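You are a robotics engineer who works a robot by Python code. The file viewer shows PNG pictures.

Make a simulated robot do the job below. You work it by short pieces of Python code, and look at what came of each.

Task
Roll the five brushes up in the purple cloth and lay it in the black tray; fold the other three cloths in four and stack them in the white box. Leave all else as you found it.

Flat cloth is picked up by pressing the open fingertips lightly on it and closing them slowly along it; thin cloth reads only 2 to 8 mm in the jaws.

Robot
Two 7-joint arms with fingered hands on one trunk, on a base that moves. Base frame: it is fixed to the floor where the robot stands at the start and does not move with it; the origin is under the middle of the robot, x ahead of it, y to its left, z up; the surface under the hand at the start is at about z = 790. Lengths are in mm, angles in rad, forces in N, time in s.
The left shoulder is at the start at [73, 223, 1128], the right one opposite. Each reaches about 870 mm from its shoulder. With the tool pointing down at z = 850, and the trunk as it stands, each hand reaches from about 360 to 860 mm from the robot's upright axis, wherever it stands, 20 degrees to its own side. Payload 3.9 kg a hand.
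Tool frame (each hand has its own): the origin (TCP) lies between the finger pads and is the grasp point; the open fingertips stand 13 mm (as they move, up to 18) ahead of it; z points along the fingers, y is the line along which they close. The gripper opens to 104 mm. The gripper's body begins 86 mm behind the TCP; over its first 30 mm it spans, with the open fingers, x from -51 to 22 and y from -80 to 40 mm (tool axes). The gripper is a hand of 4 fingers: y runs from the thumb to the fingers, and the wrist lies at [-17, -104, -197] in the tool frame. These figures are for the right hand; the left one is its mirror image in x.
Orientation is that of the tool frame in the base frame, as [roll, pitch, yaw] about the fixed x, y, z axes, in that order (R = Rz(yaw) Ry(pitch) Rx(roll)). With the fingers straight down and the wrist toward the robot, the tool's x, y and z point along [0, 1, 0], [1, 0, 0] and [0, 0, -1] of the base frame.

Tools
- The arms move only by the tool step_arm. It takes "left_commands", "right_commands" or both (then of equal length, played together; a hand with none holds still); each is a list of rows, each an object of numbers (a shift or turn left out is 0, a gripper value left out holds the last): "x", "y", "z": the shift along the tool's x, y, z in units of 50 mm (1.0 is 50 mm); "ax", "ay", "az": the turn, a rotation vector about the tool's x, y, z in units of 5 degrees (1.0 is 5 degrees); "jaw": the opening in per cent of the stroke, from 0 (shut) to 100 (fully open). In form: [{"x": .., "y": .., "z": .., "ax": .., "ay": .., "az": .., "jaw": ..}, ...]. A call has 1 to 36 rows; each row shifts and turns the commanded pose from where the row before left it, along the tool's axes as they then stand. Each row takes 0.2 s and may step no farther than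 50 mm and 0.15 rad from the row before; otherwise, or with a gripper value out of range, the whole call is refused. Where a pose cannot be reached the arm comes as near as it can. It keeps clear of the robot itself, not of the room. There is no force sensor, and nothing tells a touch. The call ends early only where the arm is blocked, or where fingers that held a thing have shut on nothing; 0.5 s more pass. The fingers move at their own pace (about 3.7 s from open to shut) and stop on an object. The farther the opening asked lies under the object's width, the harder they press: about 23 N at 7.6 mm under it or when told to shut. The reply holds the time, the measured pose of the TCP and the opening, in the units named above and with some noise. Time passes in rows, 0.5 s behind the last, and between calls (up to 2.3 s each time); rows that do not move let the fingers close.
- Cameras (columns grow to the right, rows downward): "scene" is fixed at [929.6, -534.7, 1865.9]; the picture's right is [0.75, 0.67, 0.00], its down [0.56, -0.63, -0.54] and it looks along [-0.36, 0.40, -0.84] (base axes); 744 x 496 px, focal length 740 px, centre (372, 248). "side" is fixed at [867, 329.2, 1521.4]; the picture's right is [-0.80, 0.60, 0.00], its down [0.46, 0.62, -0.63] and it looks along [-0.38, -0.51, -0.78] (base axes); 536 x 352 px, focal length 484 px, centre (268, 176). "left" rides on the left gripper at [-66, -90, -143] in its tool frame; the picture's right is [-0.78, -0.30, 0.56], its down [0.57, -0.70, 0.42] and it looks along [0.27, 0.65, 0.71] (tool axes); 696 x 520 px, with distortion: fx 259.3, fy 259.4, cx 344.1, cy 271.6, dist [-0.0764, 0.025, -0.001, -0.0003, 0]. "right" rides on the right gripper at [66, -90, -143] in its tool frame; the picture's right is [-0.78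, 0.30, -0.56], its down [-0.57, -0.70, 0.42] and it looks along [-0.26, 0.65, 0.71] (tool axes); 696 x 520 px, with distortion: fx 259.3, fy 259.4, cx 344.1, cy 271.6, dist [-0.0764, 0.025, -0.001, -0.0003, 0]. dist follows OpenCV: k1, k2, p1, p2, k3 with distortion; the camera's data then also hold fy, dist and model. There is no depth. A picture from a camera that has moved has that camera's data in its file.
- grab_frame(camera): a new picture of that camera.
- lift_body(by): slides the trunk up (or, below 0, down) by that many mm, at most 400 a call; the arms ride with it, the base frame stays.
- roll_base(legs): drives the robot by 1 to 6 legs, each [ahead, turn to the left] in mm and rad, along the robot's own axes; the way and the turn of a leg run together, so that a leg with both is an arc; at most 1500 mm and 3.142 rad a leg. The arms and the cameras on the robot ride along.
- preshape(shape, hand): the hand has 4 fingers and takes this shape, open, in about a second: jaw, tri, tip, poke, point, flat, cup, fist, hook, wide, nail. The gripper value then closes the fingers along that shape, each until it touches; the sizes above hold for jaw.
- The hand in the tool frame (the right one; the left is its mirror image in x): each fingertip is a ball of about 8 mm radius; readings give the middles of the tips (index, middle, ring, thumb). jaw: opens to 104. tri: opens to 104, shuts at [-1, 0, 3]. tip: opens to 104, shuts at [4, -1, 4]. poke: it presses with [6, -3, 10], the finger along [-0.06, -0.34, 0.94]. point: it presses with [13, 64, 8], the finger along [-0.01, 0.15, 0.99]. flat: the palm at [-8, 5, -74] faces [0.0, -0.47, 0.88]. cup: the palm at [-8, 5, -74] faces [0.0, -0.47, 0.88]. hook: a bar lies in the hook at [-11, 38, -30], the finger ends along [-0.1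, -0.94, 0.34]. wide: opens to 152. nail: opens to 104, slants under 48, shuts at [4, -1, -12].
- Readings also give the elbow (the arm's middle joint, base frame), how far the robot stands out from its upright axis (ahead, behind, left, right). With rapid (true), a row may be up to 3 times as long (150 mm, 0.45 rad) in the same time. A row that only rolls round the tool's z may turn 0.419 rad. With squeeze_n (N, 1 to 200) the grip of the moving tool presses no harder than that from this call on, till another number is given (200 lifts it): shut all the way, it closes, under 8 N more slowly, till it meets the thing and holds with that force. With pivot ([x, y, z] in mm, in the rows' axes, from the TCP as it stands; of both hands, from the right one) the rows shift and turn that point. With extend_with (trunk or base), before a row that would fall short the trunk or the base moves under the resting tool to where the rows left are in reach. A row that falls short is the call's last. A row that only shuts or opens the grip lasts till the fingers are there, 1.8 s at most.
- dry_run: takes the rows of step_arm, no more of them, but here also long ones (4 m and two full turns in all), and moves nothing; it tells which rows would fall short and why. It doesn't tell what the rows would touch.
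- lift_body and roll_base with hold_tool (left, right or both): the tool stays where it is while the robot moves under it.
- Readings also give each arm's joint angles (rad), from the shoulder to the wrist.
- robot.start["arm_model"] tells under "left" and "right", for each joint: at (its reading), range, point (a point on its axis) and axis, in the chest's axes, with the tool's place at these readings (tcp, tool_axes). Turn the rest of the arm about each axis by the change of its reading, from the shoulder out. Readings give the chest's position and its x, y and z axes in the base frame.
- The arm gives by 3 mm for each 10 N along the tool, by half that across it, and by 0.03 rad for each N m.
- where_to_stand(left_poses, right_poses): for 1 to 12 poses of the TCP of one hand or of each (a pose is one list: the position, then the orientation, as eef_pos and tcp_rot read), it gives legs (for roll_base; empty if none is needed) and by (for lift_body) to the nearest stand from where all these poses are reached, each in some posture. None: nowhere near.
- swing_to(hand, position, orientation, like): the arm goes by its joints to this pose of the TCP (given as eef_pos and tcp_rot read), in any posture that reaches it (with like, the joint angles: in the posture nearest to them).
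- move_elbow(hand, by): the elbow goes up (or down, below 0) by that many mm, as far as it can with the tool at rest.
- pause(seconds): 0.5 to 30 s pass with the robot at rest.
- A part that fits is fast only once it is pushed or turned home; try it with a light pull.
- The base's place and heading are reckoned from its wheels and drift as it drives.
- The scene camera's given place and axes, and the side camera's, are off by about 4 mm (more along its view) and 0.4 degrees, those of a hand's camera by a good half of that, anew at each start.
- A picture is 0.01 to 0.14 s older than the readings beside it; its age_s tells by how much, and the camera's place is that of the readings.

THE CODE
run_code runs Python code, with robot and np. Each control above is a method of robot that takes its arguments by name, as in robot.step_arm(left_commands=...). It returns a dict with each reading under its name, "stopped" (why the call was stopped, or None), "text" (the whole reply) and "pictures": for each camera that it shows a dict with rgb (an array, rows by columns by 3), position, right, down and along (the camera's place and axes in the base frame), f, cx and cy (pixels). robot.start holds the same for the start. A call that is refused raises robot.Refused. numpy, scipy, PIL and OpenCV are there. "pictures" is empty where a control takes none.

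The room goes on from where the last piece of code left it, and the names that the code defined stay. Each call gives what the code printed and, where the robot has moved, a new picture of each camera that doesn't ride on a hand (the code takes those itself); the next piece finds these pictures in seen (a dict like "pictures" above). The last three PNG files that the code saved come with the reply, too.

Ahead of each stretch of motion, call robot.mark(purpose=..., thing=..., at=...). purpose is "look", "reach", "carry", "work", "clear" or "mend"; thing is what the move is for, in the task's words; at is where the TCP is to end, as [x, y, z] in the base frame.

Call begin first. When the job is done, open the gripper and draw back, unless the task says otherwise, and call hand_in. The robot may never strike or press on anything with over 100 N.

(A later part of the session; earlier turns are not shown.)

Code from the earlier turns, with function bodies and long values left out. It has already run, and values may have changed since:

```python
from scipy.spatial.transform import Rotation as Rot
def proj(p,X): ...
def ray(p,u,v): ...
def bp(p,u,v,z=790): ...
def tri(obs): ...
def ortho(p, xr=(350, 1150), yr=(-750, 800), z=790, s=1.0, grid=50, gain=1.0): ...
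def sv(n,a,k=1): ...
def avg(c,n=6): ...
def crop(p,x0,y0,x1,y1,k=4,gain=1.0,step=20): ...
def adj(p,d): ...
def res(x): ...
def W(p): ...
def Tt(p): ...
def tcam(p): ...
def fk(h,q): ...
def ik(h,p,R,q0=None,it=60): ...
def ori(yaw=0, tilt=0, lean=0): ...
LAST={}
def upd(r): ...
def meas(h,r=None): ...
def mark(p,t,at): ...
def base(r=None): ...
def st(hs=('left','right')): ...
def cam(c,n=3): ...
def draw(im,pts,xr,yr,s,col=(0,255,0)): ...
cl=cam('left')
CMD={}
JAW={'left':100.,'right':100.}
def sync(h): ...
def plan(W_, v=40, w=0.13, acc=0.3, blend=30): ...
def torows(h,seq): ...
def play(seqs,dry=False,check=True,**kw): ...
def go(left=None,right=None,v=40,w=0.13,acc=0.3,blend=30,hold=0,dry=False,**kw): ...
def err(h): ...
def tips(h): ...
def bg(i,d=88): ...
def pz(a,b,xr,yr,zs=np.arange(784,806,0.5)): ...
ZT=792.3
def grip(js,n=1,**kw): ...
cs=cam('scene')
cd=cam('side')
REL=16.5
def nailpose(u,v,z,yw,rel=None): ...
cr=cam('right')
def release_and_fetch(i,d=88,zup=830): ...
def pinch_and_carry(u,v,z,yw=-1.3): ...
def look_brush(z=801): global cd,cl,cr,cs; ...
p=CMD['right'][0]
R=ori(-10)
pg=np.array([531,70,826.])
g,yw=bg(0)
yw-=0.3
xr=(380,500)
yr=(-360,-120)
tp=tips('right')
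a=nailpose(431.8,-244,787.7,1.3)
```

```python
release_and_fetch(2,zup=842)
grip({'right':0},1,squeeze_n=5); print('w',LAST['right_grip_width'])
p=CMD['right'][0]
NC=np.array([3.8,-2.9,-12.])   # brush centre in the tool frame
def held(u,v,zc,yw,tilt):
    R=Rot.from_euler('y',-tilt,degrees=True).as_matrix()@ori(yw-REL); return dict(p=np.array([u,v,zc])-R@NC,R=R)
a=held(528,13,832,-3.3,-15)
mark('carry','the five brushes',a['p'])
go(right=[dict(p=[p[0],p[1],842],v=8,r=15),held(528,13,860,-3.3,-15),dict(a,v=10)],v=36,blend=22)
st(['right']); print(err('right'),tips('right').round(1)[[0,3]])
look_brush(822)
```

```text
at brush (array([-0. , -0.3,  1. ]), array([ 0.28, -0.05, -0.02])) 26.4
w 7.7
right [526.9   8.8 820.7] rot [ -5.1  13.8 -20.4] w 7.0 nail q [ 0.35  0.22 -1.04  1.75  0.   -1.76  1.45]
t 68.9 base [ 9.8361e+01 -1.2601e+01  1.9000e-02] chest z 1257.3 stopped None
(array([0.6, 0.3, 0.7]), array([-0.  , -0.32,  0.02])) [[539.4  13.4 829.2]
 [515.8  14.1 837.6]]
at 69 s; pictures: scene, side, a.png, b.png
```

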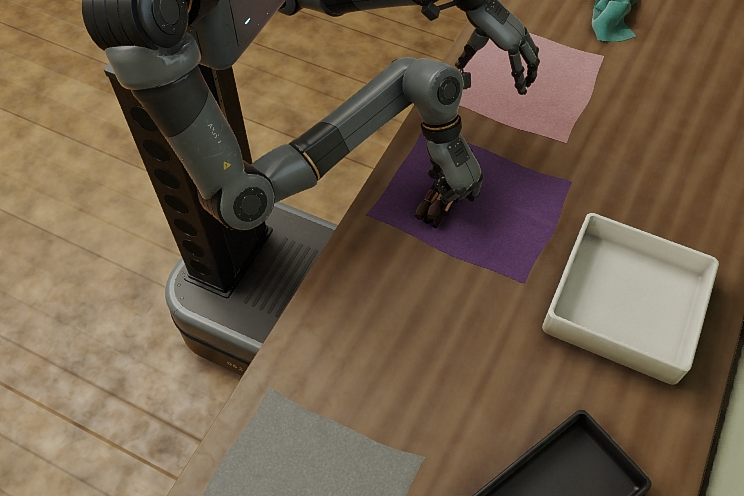

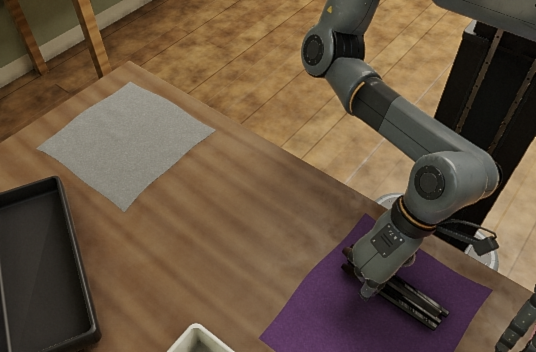

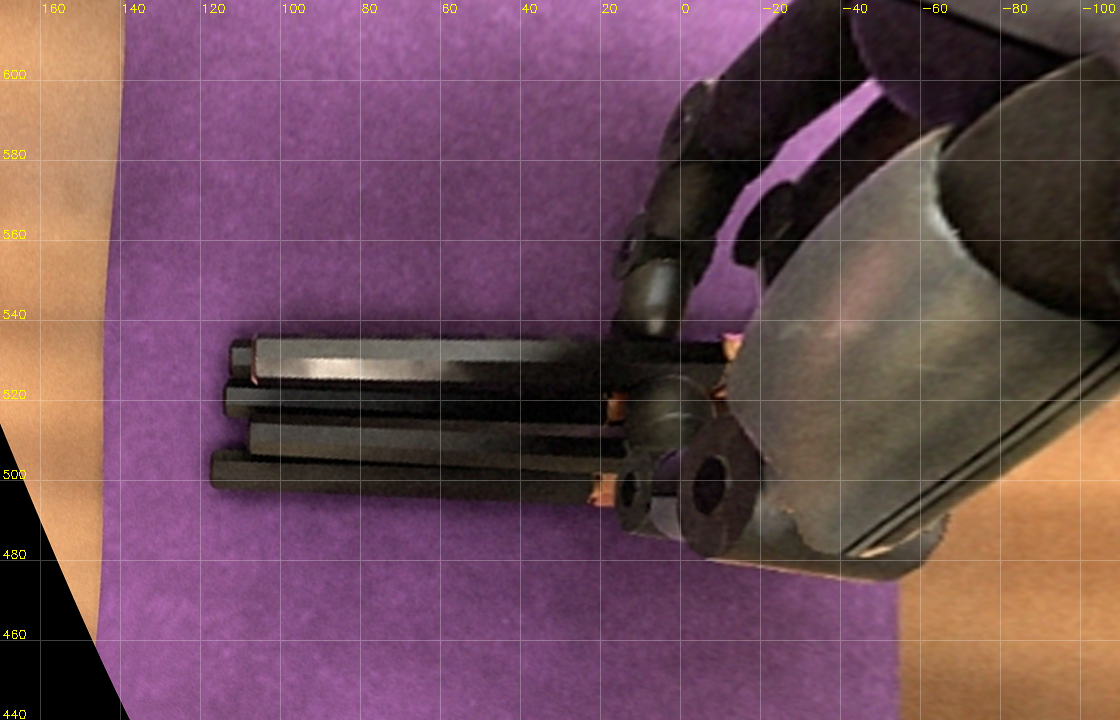

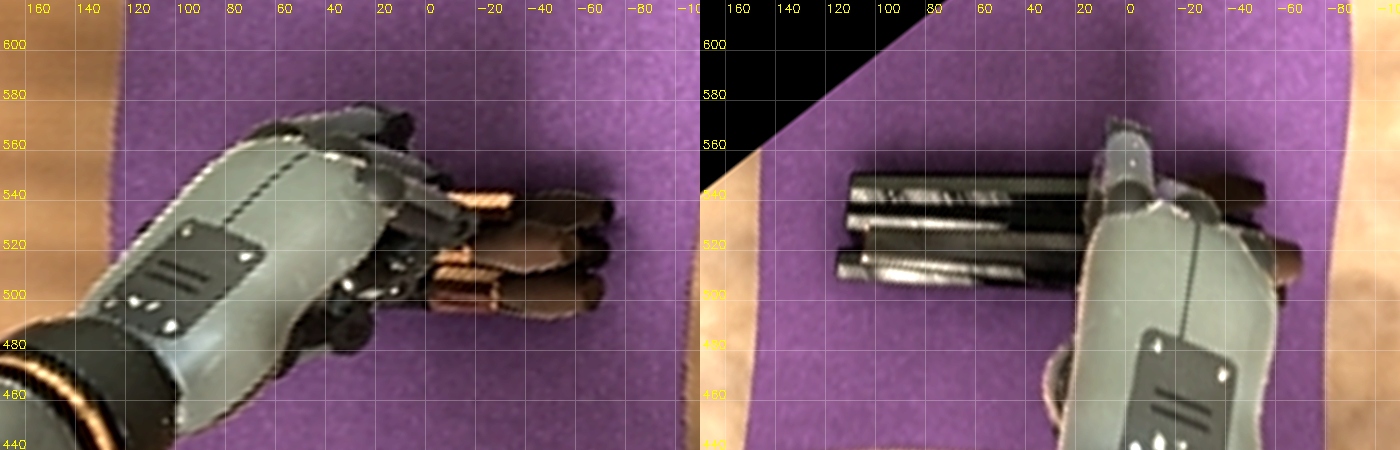

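```python
a=held(528,13,827,-3.8,-15); mark('carry','the five brushes',a['p'])
go(right=[a],v=6)
p=CMD['right'][0]; mark('clear','the five brushes',[p[0],p[1],870])
grip({'right':22},1)
go(right=[dict(p=[p[0],p[1],865],v=14,r=20,jaw=45),dict(p=[450,-76,865],R=ori(0))],v=25)
mark('reach','the purple cloth',[437,-76,825])
upd(robot.preshape(shape='tip',hand='right')); upd(robot.preshape(shape='tip',hand='left')); JAW.update(left=100.,right=100.)
for h in CMD: print(h,err(h),(sync(h)[0]-CMD[h][0]).round(1))
go(right=[dict(p=[437,-76,828],R=ori(0),jaw=29)],left=[dict(p=[440,142,828],R=ori(0),jaw=29)],v=12,hold=1)
st()
for h in CMD: print(h,err(h),LAST[h+'_fingertips'],tips(h).round(1)[[0,3]])
def views(xr,yr,z,s=3,gain=1.8,grid=20,names=('left','right')):
    global cr,cl,cs,cd
    cr=cam('right'); cl=cam('left'); cs=cam('scene'); cd=cam('side'); C=dict(left=cl,right=cr,scene=cs,side=cd); o=[]
    for n in names:
        im=ortho(C[n],xr,yr,z,s,grid,gain)
        for h in CMD: draw(im,tips(h)[[0,3]],xr,yr,s)
        o.append(im)
    return o
o=views((380,600),(-130,190),ZT+1.5,4); sv('a',o[0]); sv('b',o[1])
sv('c',np.hstack([ortho(c,(380,620),(-120,180),810,2.5,20,2.2) for c in(cs,cd)]))
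```

```text
left (array([-0. ,  0.1,  0.2]), array([0.04, 0.05, 0.07])) [0.1 0.5 0.1]
right (array([0. , 0.6, 1.1]), array([ 0.17, -0.02, -0.1 ])) [-0.  -0.1  1.1]
left [440.7 142.  828.5] rot [ 0.  -0.   0.1] w 26.2 tip q [-0.61  0.23 -0.6   2.28 -0.4  -1.06  0.48]
right [436.7 -76.1 828.7] rot [ 0.2  0.1 -0.1] w 30.6 tip q [ 0.05  0.76 -1.23  2.25 -0.35 -1.4   1.41]
t 78.3 base [ 9.8361e+01 -1.2601e+01  1.9000e-02] chest z 1257.4 stopped None
left (array([0.7, 0. , 0.5]), array([ 0.  , -0.02,  0.12])) [[-8.6, 22.6, 4.4], [10.1, -2.6, -46.4], [29.7, -6.9, -54.3], [0.2, -23.3, 3.2]] [[463.3 133.5 824.1]
 [417.4 142.2 825.3]]
right (array([-0.3, -0.1,  0.7]), array([ 0.17,  0.09, -0.1 ])) [[8.2, 22.3, 4.7], [-10.9, -3.1, -46.4], [-29.2, -7.1, -54.3], [0.2, -22.9, 3.8]] [[459.  -68.  824. ]
 [413.8 -75.9 824.9]]
at 78 s; pictures: scene, side, a.png, b.png, c.png
```

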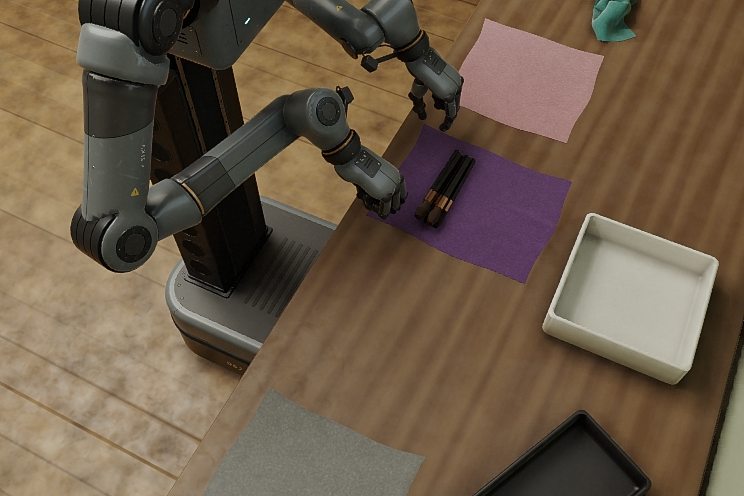

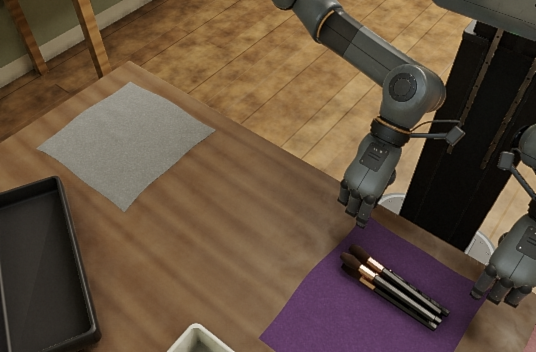

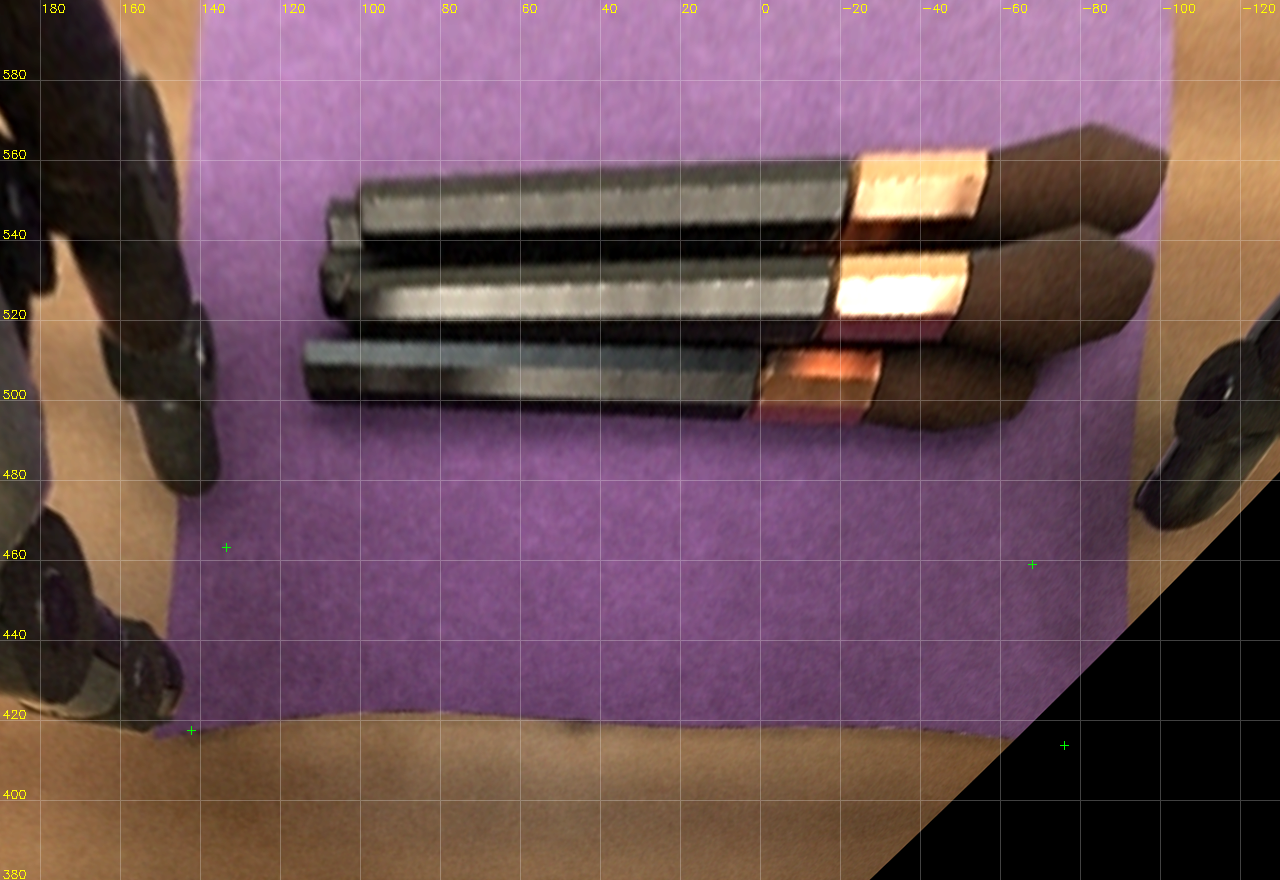

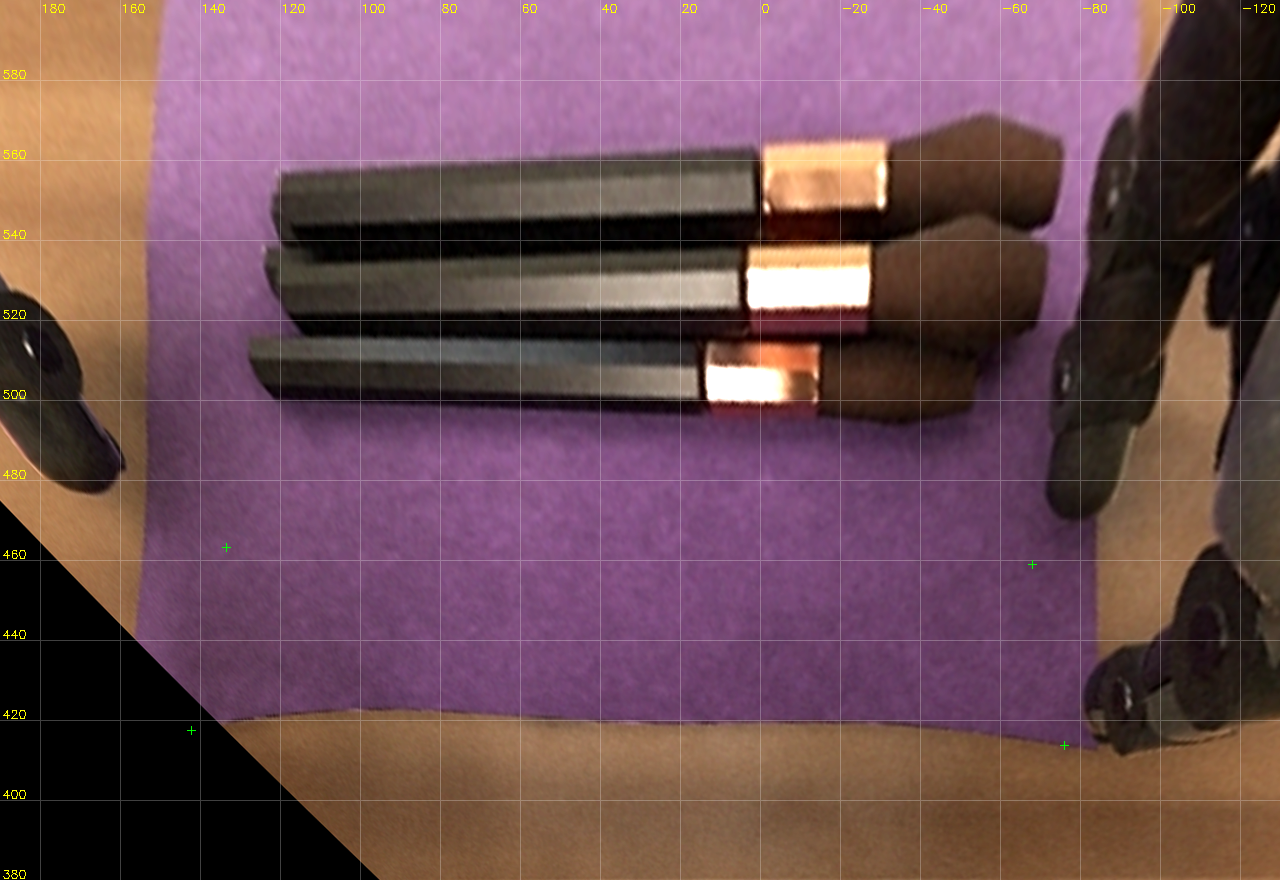

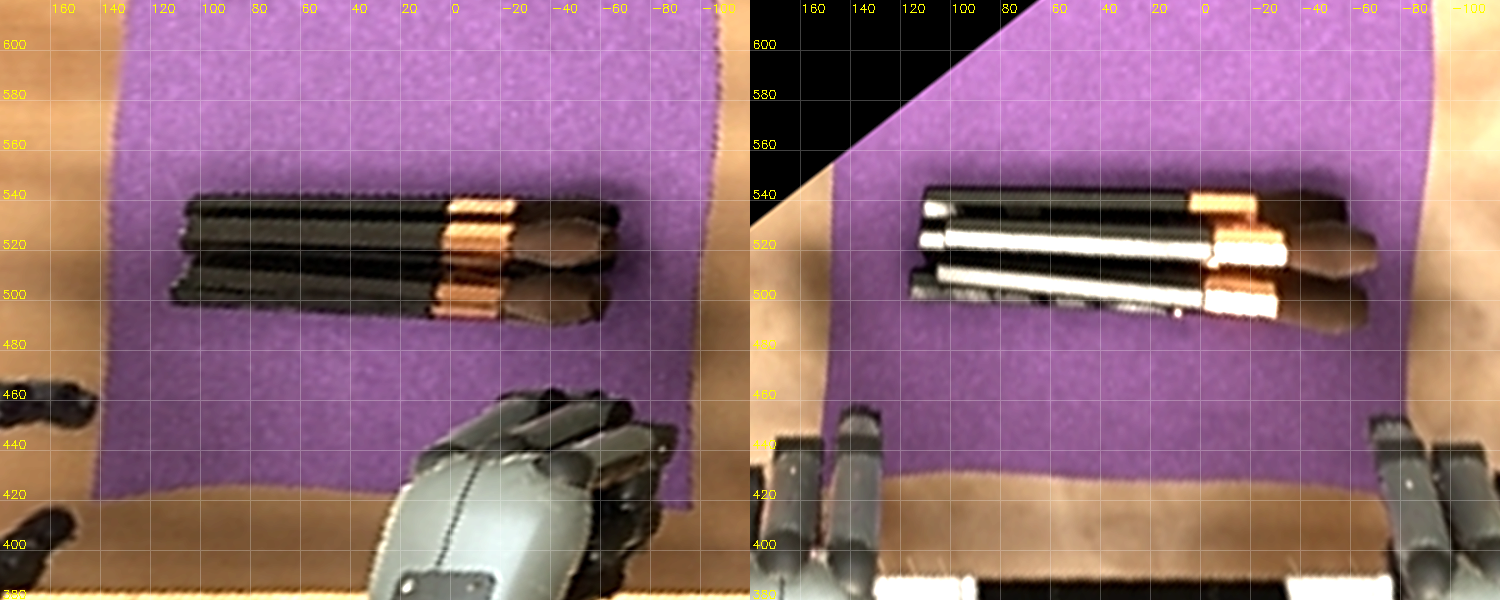

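```python
mark('reach','the purple cloth',[440,-74,805])
go(right=[dict(p=[440.3,-74,811],r=3),dict(p=[440.3,-74,804.5],v=3)],left=[dict(p=[443,139,811]),dict(p=[443,139,804.5])],v=10)
for h in CMD: print(h,err(h),LAST[h+'_fingertips'],tips(h).round(1)[[0,3]])
```

```text
left (array([ 0.2, -0.1,  0.2]), array([ 0.  , -0.02,  0.12])) [[-8.6, 22.6, 4.4], [10.1, -2.6, -46.4], [29.7, -6.9, -54.3], [0.2, -23.3, 3.2]] [[465.8 130.3 800.3]
 [419.9 139.  801.5]]
right (array([-0.1,  0.2,  1.7]), array([ 0.17, -0.09, -0.11])) [[9.0, 20.3, 3.9], [-10.9, -3.1, -46.4], [-29.2, -7.1, -54.3], [-0.3, -24.4, 2.3]] [[460.6 -64.8 802.4]
 [415.8 -74.  803.9]]
at 79 s; pictures: scene, side
```

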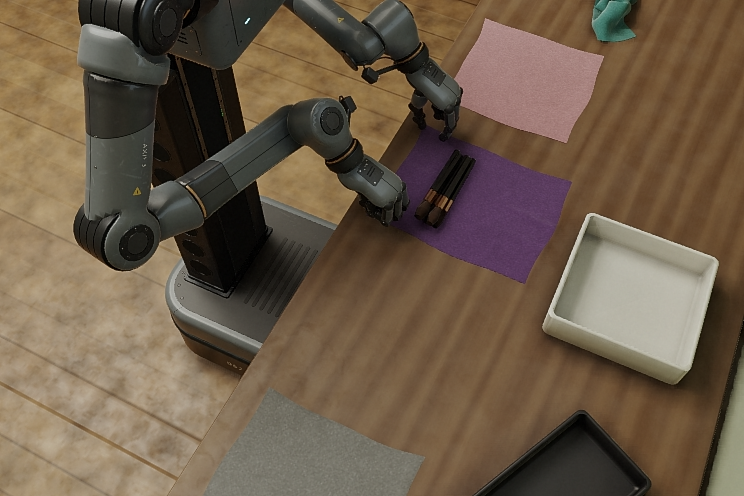

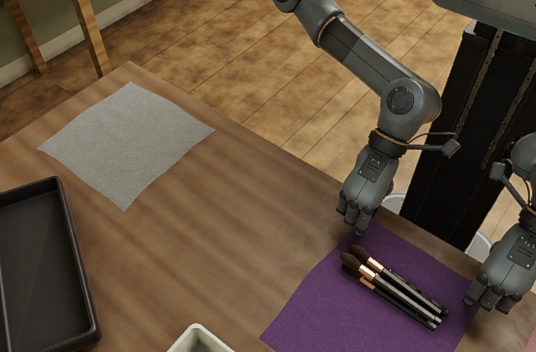

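```python
go(left=[dict(p=[443,139,801.5],v=2)])
for h in CMD: print(h,err(h),LAST[h+'_fingertips'],tips(h).round(1)[[0,3]])
cl=cam('left');cr=cam('right')
sv('a',np.hstack([crop(cl,290,240,420,400,5,2.0),crop(cr,270,240,400,400,5,2.0)]))
```

```text
left (array([ 0.3, -0.3,  2.1]), array([-0.11, -0.21,  0.12])) [[-8.6, 22.6, 4.4], [10.1, -2.6, -46.4], [29.7, -6.9, -54.3], [0.2, -23.3, 3.2]] [[466.  130.2 799.3]
 [420.  138.9 800.3]]
right (array([-0.5,  0.1,  2.2]), array([ 0.34, -0.21, -0.22])) [[9.7, 21.0, 5.4], [-10.9, -3.1, -46.4], [-29.2, -7.1, -54.3], [-0.3, -24.4, 2.3]] [[460.9 -64.2 801.4]
 [415.4 -74.1 804.3]]
at 80 s; pictures: scene, side, a.png
```

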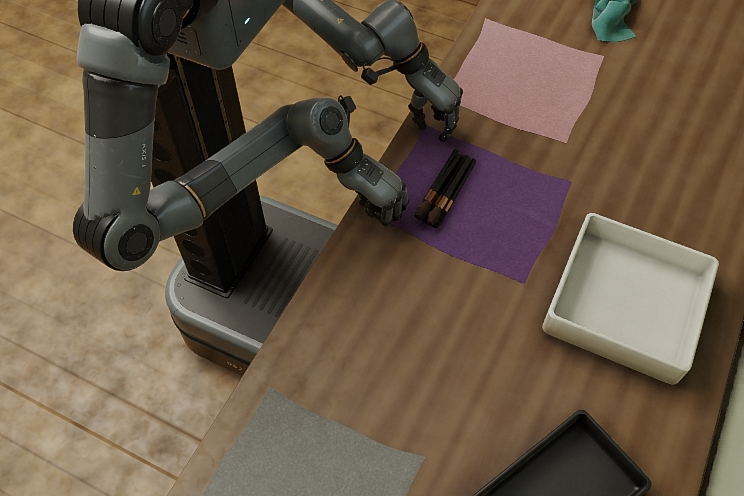

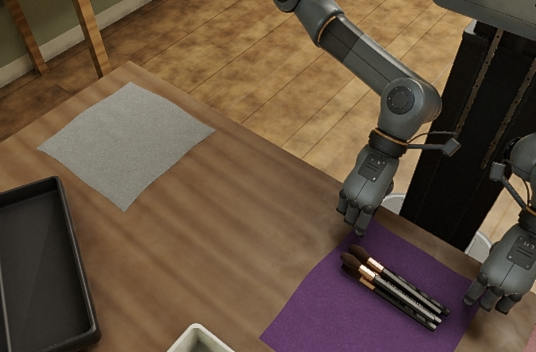

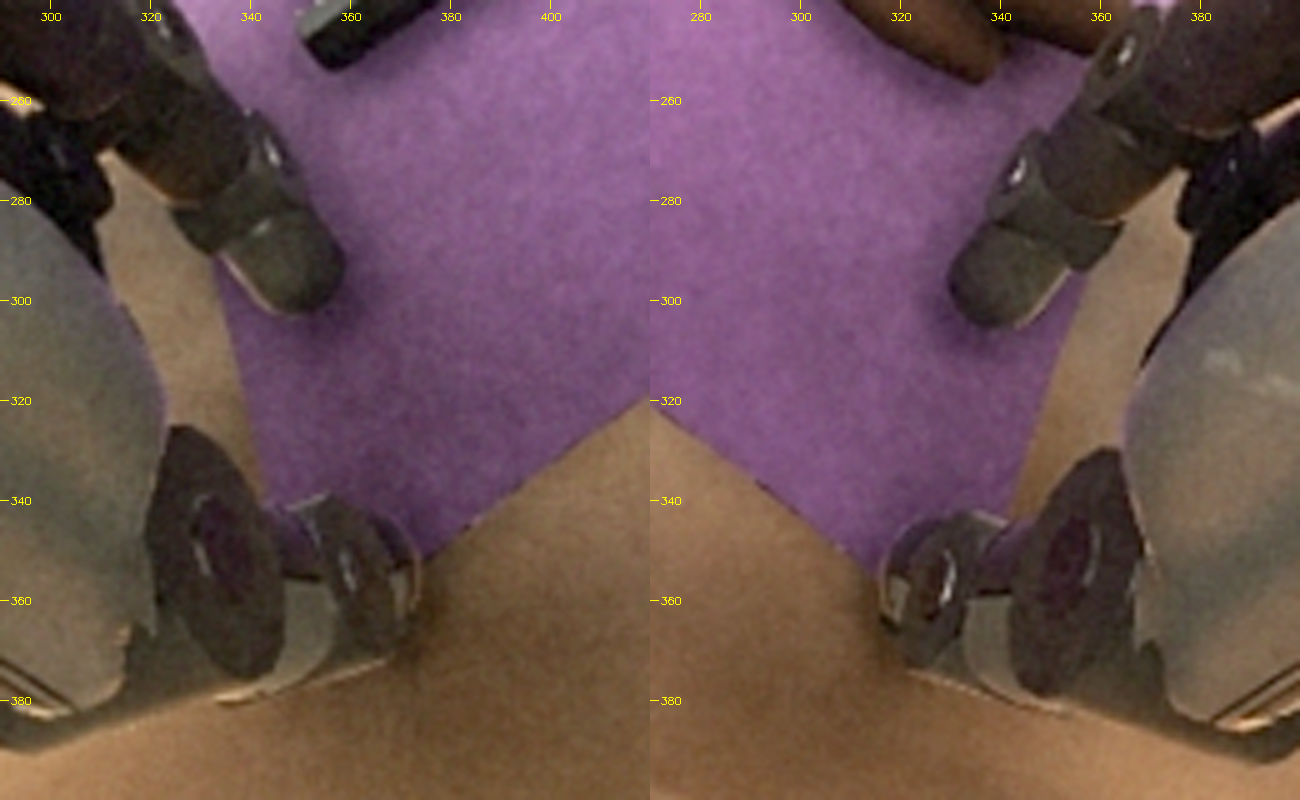

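```python
def close_on(hs,frac=0.5,sq=15,j0=None,step=4):
    # close slowly; frac: share of the closing by which the hand moves along +y (0.5: index stands still, -0.5: thumb stands still)
    S={}
    for h in hs:
        p,R=CMD[h]; j=JAW[h]; js=list(np.arange(j-step,11.9,-step)); s=[]
        d=R[:,1].copy(); d[2]=0; d/=np.linalg.norm(d)
        for a in js: s.append((p+d*frac*(j-a)*1.04,R,a))
        e=js[-1]
        for a in(e*0.66,e*0.33,e*0.15,e*0.15): s.append((p+d*frac*(j-a)*1.04,R,0))
        S[h]=s
    n=max(len(s) for s in S.values())
    for h in S: S[h]+=[S[h][-1]]*(n-len(S[h]))
    return play(S,squeeze_n=sq)
mark('reach','the purple cloth',CMD['right'][0]+[13,0,0])
close_on(['left','right'],0.5)
for h in CMD: print(h,LAST[h+'_grip_width'],err(h),tips(h).round(1)[[0,3]])
cl=cam('left');cr=cam('right')
sv('a',np.hstack([crop(cl,290,240,420,400,5,2.0),crop(cr,270,240,400,400,5,2.0)]))
sv('b',np.hstack([crop(cl,420,120,620,320,4,2.0),crop(cr,60,120,260,320,4,2.0)]))
```

```text
left 8.4 (array([-0.2,  0.5,  0.9]), array([ 0.  ,  0.02, -0.05])) [[464.8 131.9 801.1]
 [450.9 140.2 801.2]]
right 0.0 (array([-0.3,  1.2,  2.4]), array([ 0.29,  0.15, -0.1 ])) [[458.5 -65.  801.6]
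 [448.3 -74.1 803.3]]
at 83 s; pictures: scene, side, a.png, b.png
```

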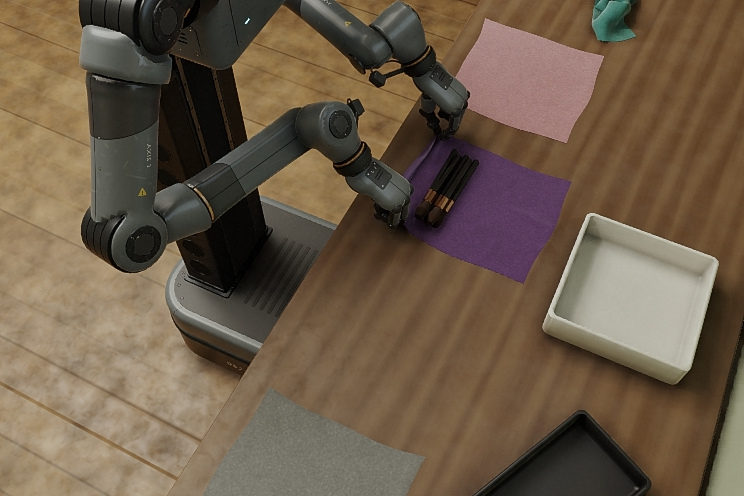

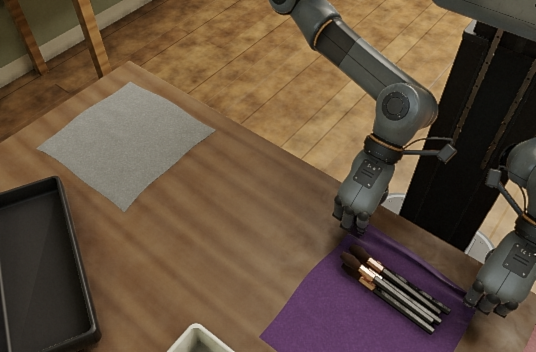

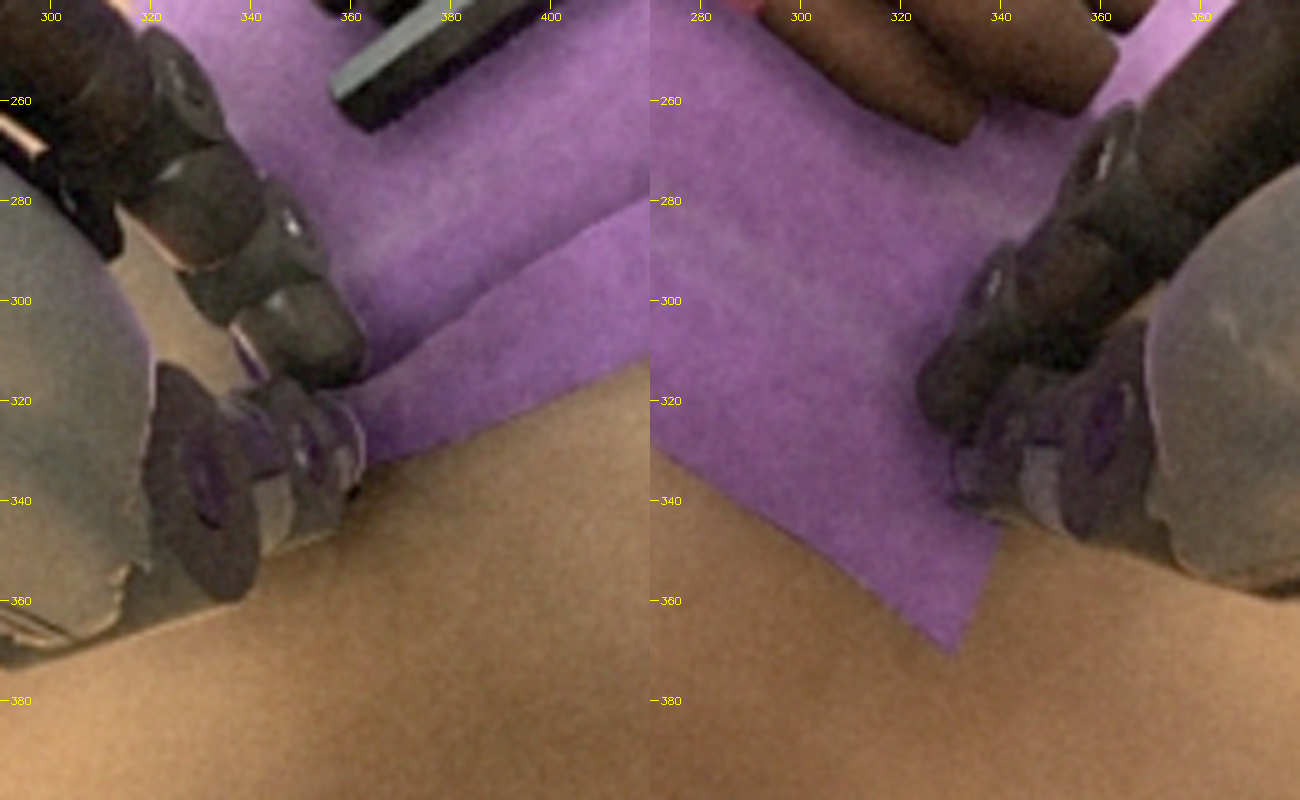

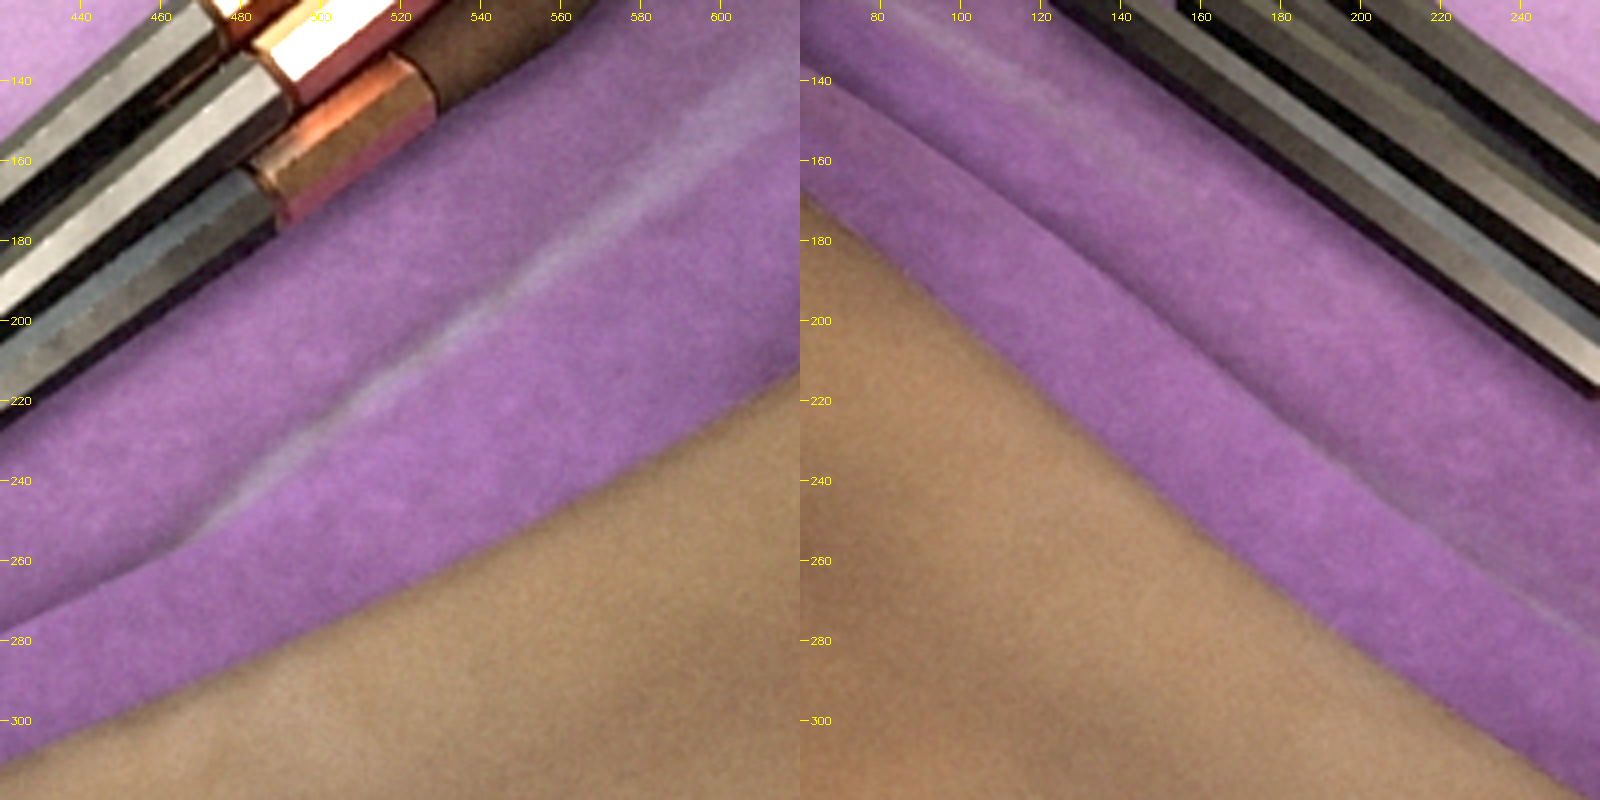

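```python
c=bp(cr,331,371,794); print('corner',c)
th=np.array([c[0]+5,c[1]+10,802.0])
R=ori(0,2.5); tt=np.array([0,-23.5,3.0]); p=th-R@tt; print(p)
mark('mend','the purple cloth',p)
p0=CMD['right'][0]
go(right=[dict(p=p0+[-2,0,6],jaw=29,r=2),dict(p=p+[0,0,5],R=R,r=2,v=4),dict(p=p+[0,0,-2.0],v=2.5)],v=8)
h='right';print(h,LAST[h+'_grip_width'],err(h),tips(h).round(1)[[0,3]])
close_on(['right'],0.4)
print(h,LAST[h+'_grip_width'],err(h),tips(h).round(1)[[0,3]])
cl=cam('left');cr=cam('right')
sv('a',np.hstack([crop(cl,290,240,420,400,5,2.0),crop(cr,270,240,400,400,5,2.0)]))
```

```text
corner [425.12481723 -82.93271508 794.        ]
[453.47159228 -72.93271508 806.02220027]
right 28.8 (array([-0.1,  0.6,  3.2]), array([ 0.11,  0.  , -0.16])) [[476.  -64.1 804.1]
 [429.8 -72.9 803.4]]
right 9.0 (array([-0.2,  0.3,  1. ]), array([ 0.  ,  0.  , -0.22])) [[470.5 -64.6 803.6]
 [458.2 -72.3 804.2]]
at 86 s; pictures: scene, side, a.png
```

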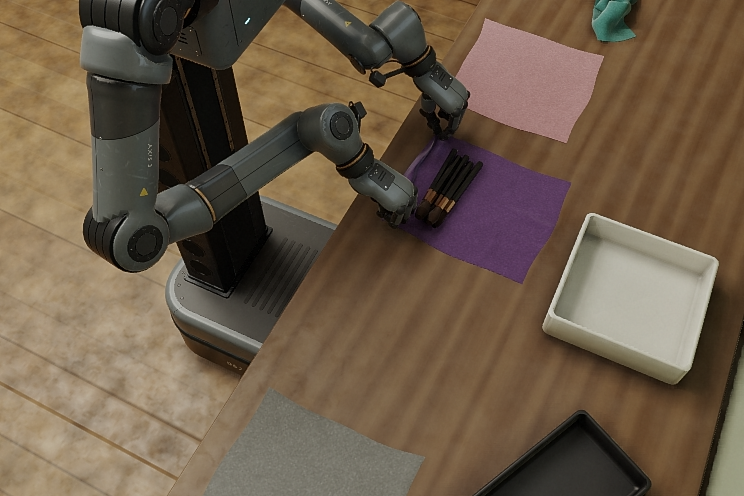

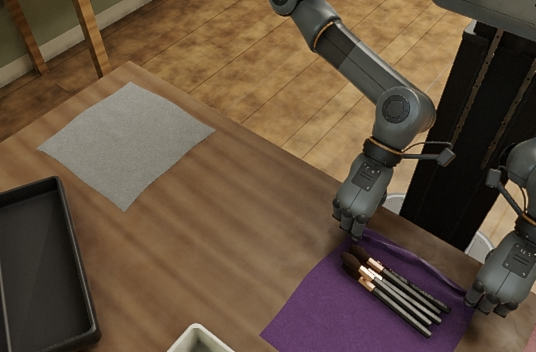

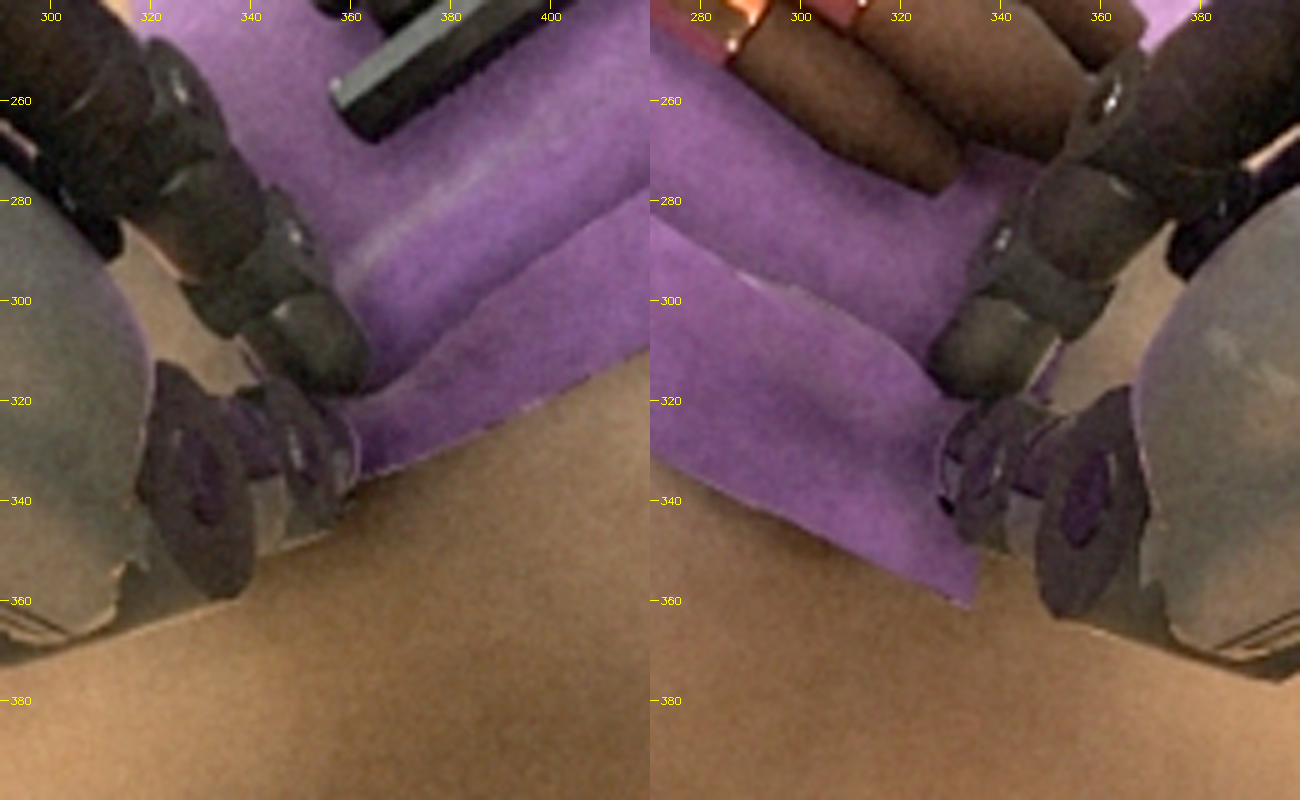

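```python
o=views((400,600),(-130,190),ZT+1.5,4); sv('a',o[0]); sv('b',o[1])
sv('c',np.hstack([ortho(c,(400,740),(-120,180),805,2.5,20,2.2) for c in(cs,cd)]))
```

```text
at 86 s; pictures: a.png, b.png, c.png
```

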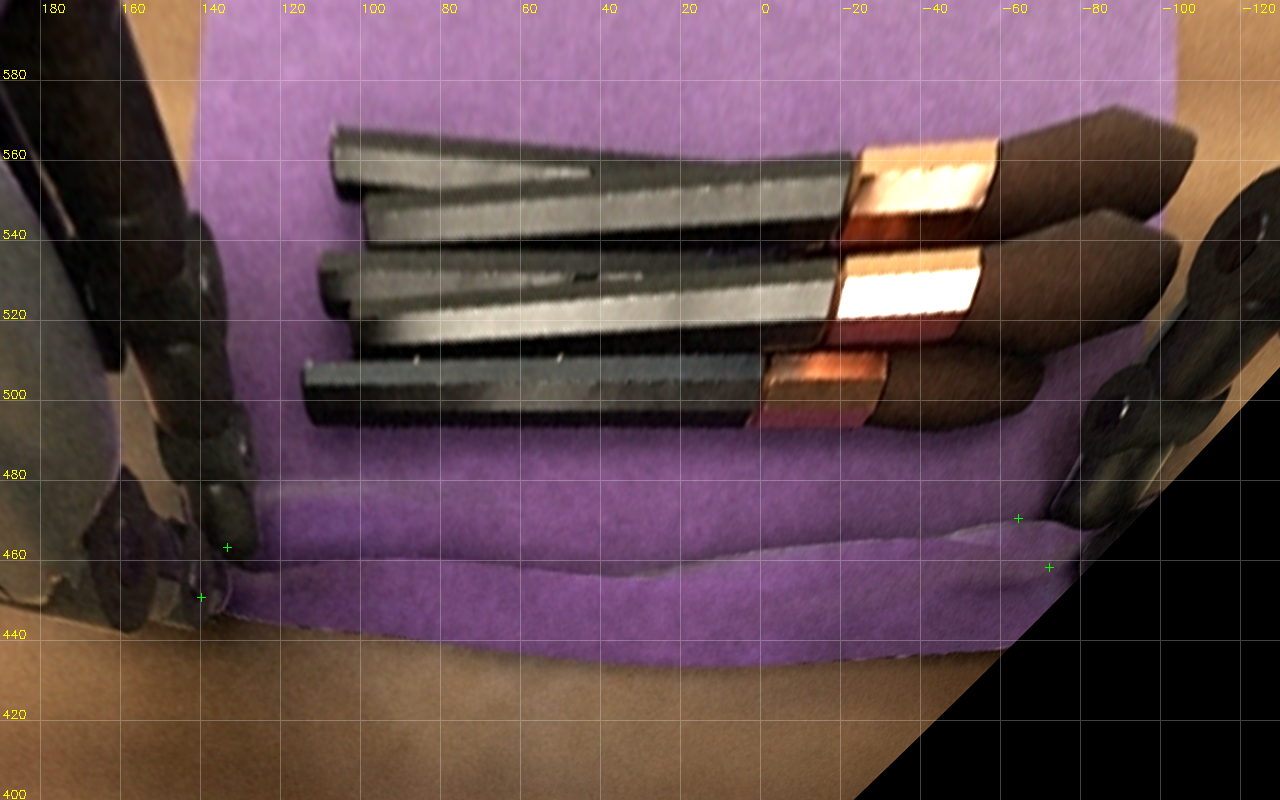

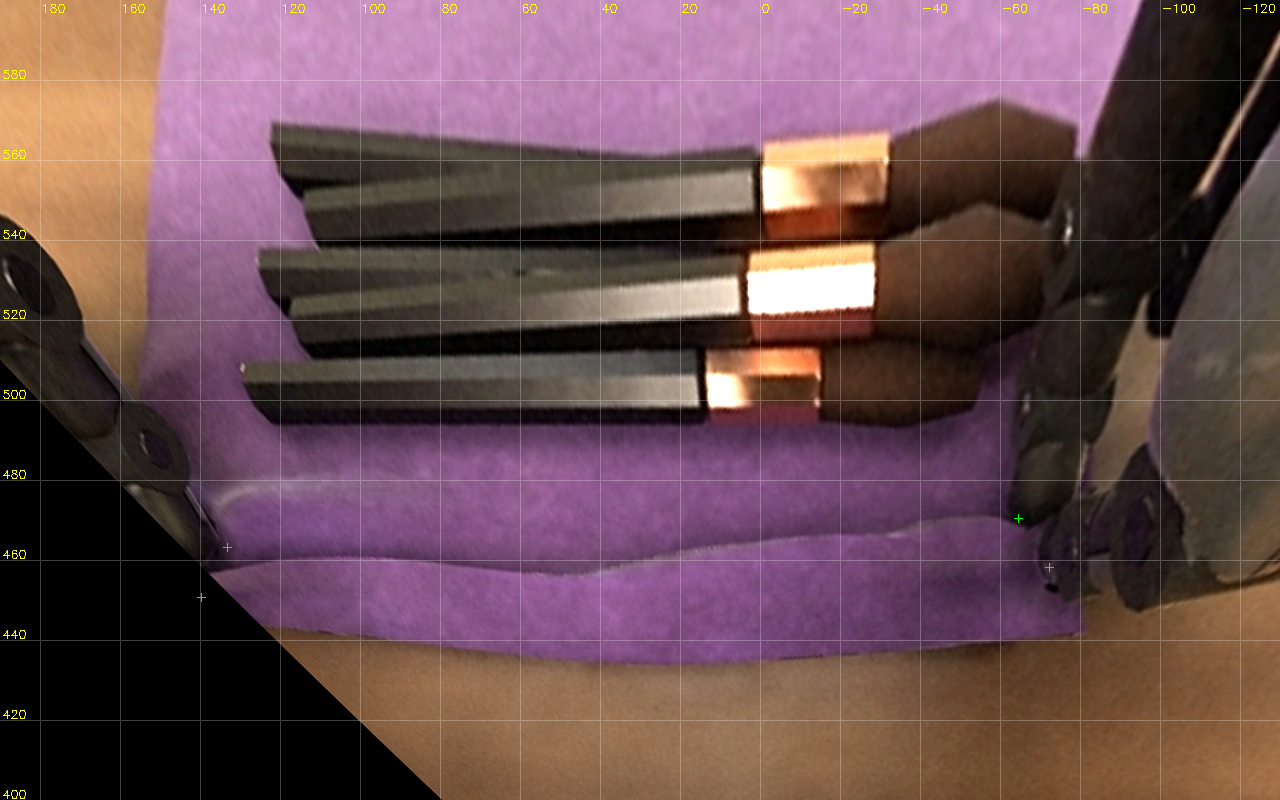

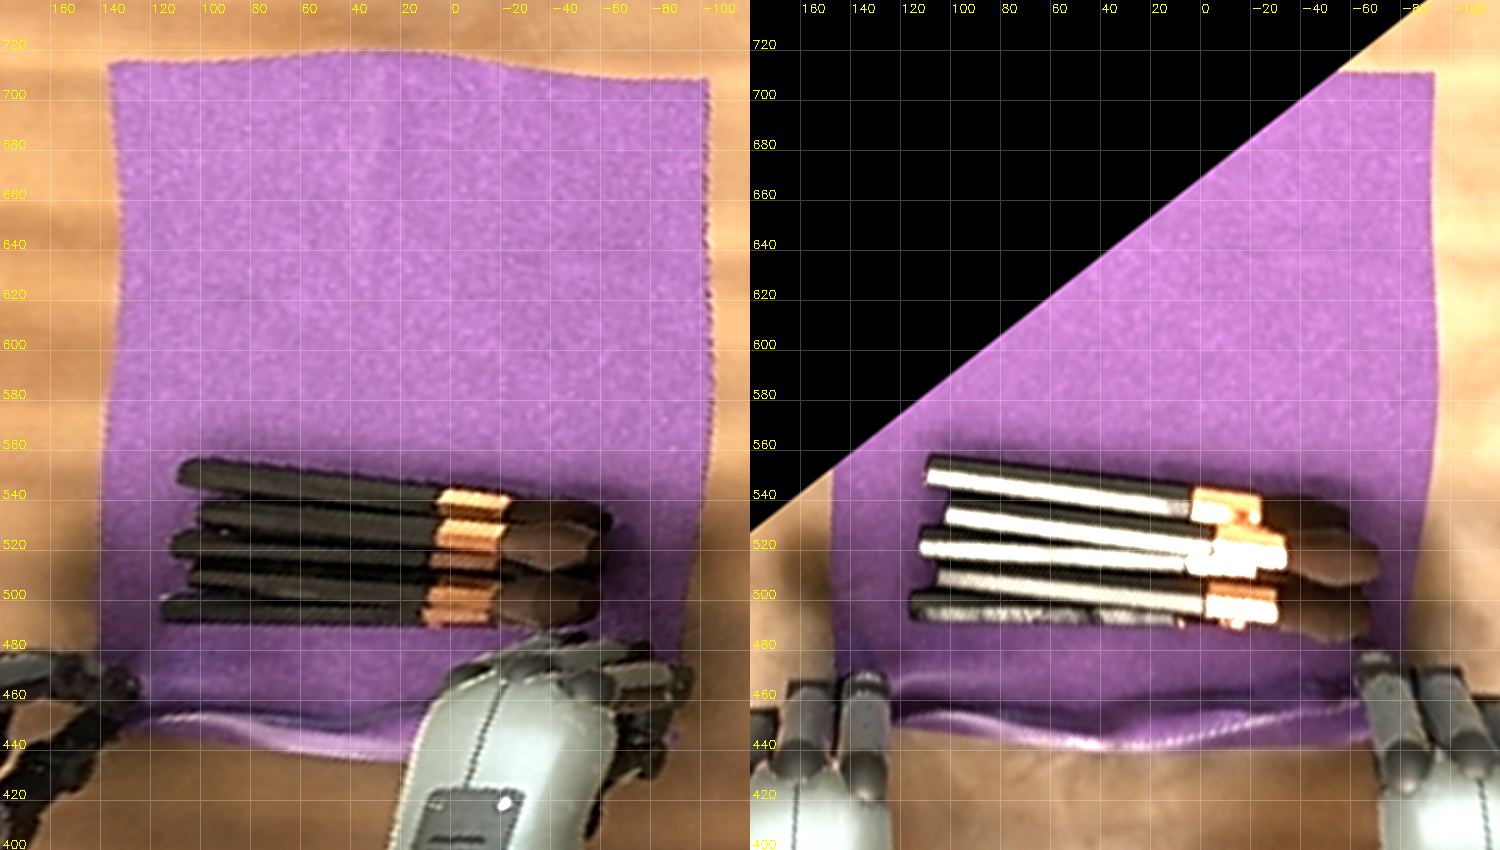

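```python
pl=CMD['left'][0].copy(); pr=CMD['right'][0].copy(); print(pl,pr)
mark('work','the purple cloth',[495,-77,840])
go(left=[dict(p=[pl[0]+6,pl[1],pl[2]+22],R=ori(0,-3)),dict(p=[492,140,838],R=ori(0,-10))],right=[dict(p=[pr[0]+4,pr[1]-2,pr[2]+20],R=ori(0,-2)),dict(p=[494,-77,840],R=ori(0,-10))],v=8,blend=12)
for h in CMD: print(h,LAST[h+'_grip_width'],err(h),tips(h).round(1)[[0,3]])
def snap():
    global cr,cl,cs,cd
    cr=cam('right'); cl=cam('left'); cs=cam('scene'); cd=cam('side')
def around(c,X,r,size=700,gain=1.8):
    uv=proj(c,X); rp=r*c['f']/np.linalg.norm(np.array(X)-c['position']); H,W_=c['rgb'].shape[:2]
    x0,y0=int(uv[0]-rp),int(uv[1]-rp*0.75); x1,y1=int(uv[0]+rp),int(uv[1]+rp*0.75)
    x0=max(0,x0);y0=max(0,y0);x1=min(W_,x1);y1=min(H,y1); k=size/(2*rp)
    a=crop(c,x0,y0,x1,y1,k,gain); o=np.zeros((int(size*0.75)+8,size+8,3),np.uint8); a=a[:o.shape[0],:o.shape[1]]; o[:a.shape[0],:a.shape[1]]=a; return o
def quad(X,r=150,name='a',gain=1.8,rh=None):
    rh=rh or r*1.1
    sv(name,np.vstack([np.hstack([around(cl,X,rh,gain=gain),around(cr,X,rh,gain=gain)]),np.hstack([around(cs,X,r,gain=gain),around(cd,X,r,gain=gain)])]))
snap(); quad([510,30,815])
```

```text
[457.066 139.    801.5  ] [464.72439228 -72.93271508 804.02220027]
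left 4.8 (array([ 1. , -0. ,  0.6]), array([-0.11, -0.11,  0.01])) [[498.6 133.9 834.4]
 [486.8 140.5 839.6]]
right 8.8 (array([-0.1,  0.6,  1.3]), array([-0.11, -0.11,  0.01])) [[499.5 -68.3 838.6]
 [487.6 -76.1 841.9]]
at 88 s; pictures: scene, side, a.png
```

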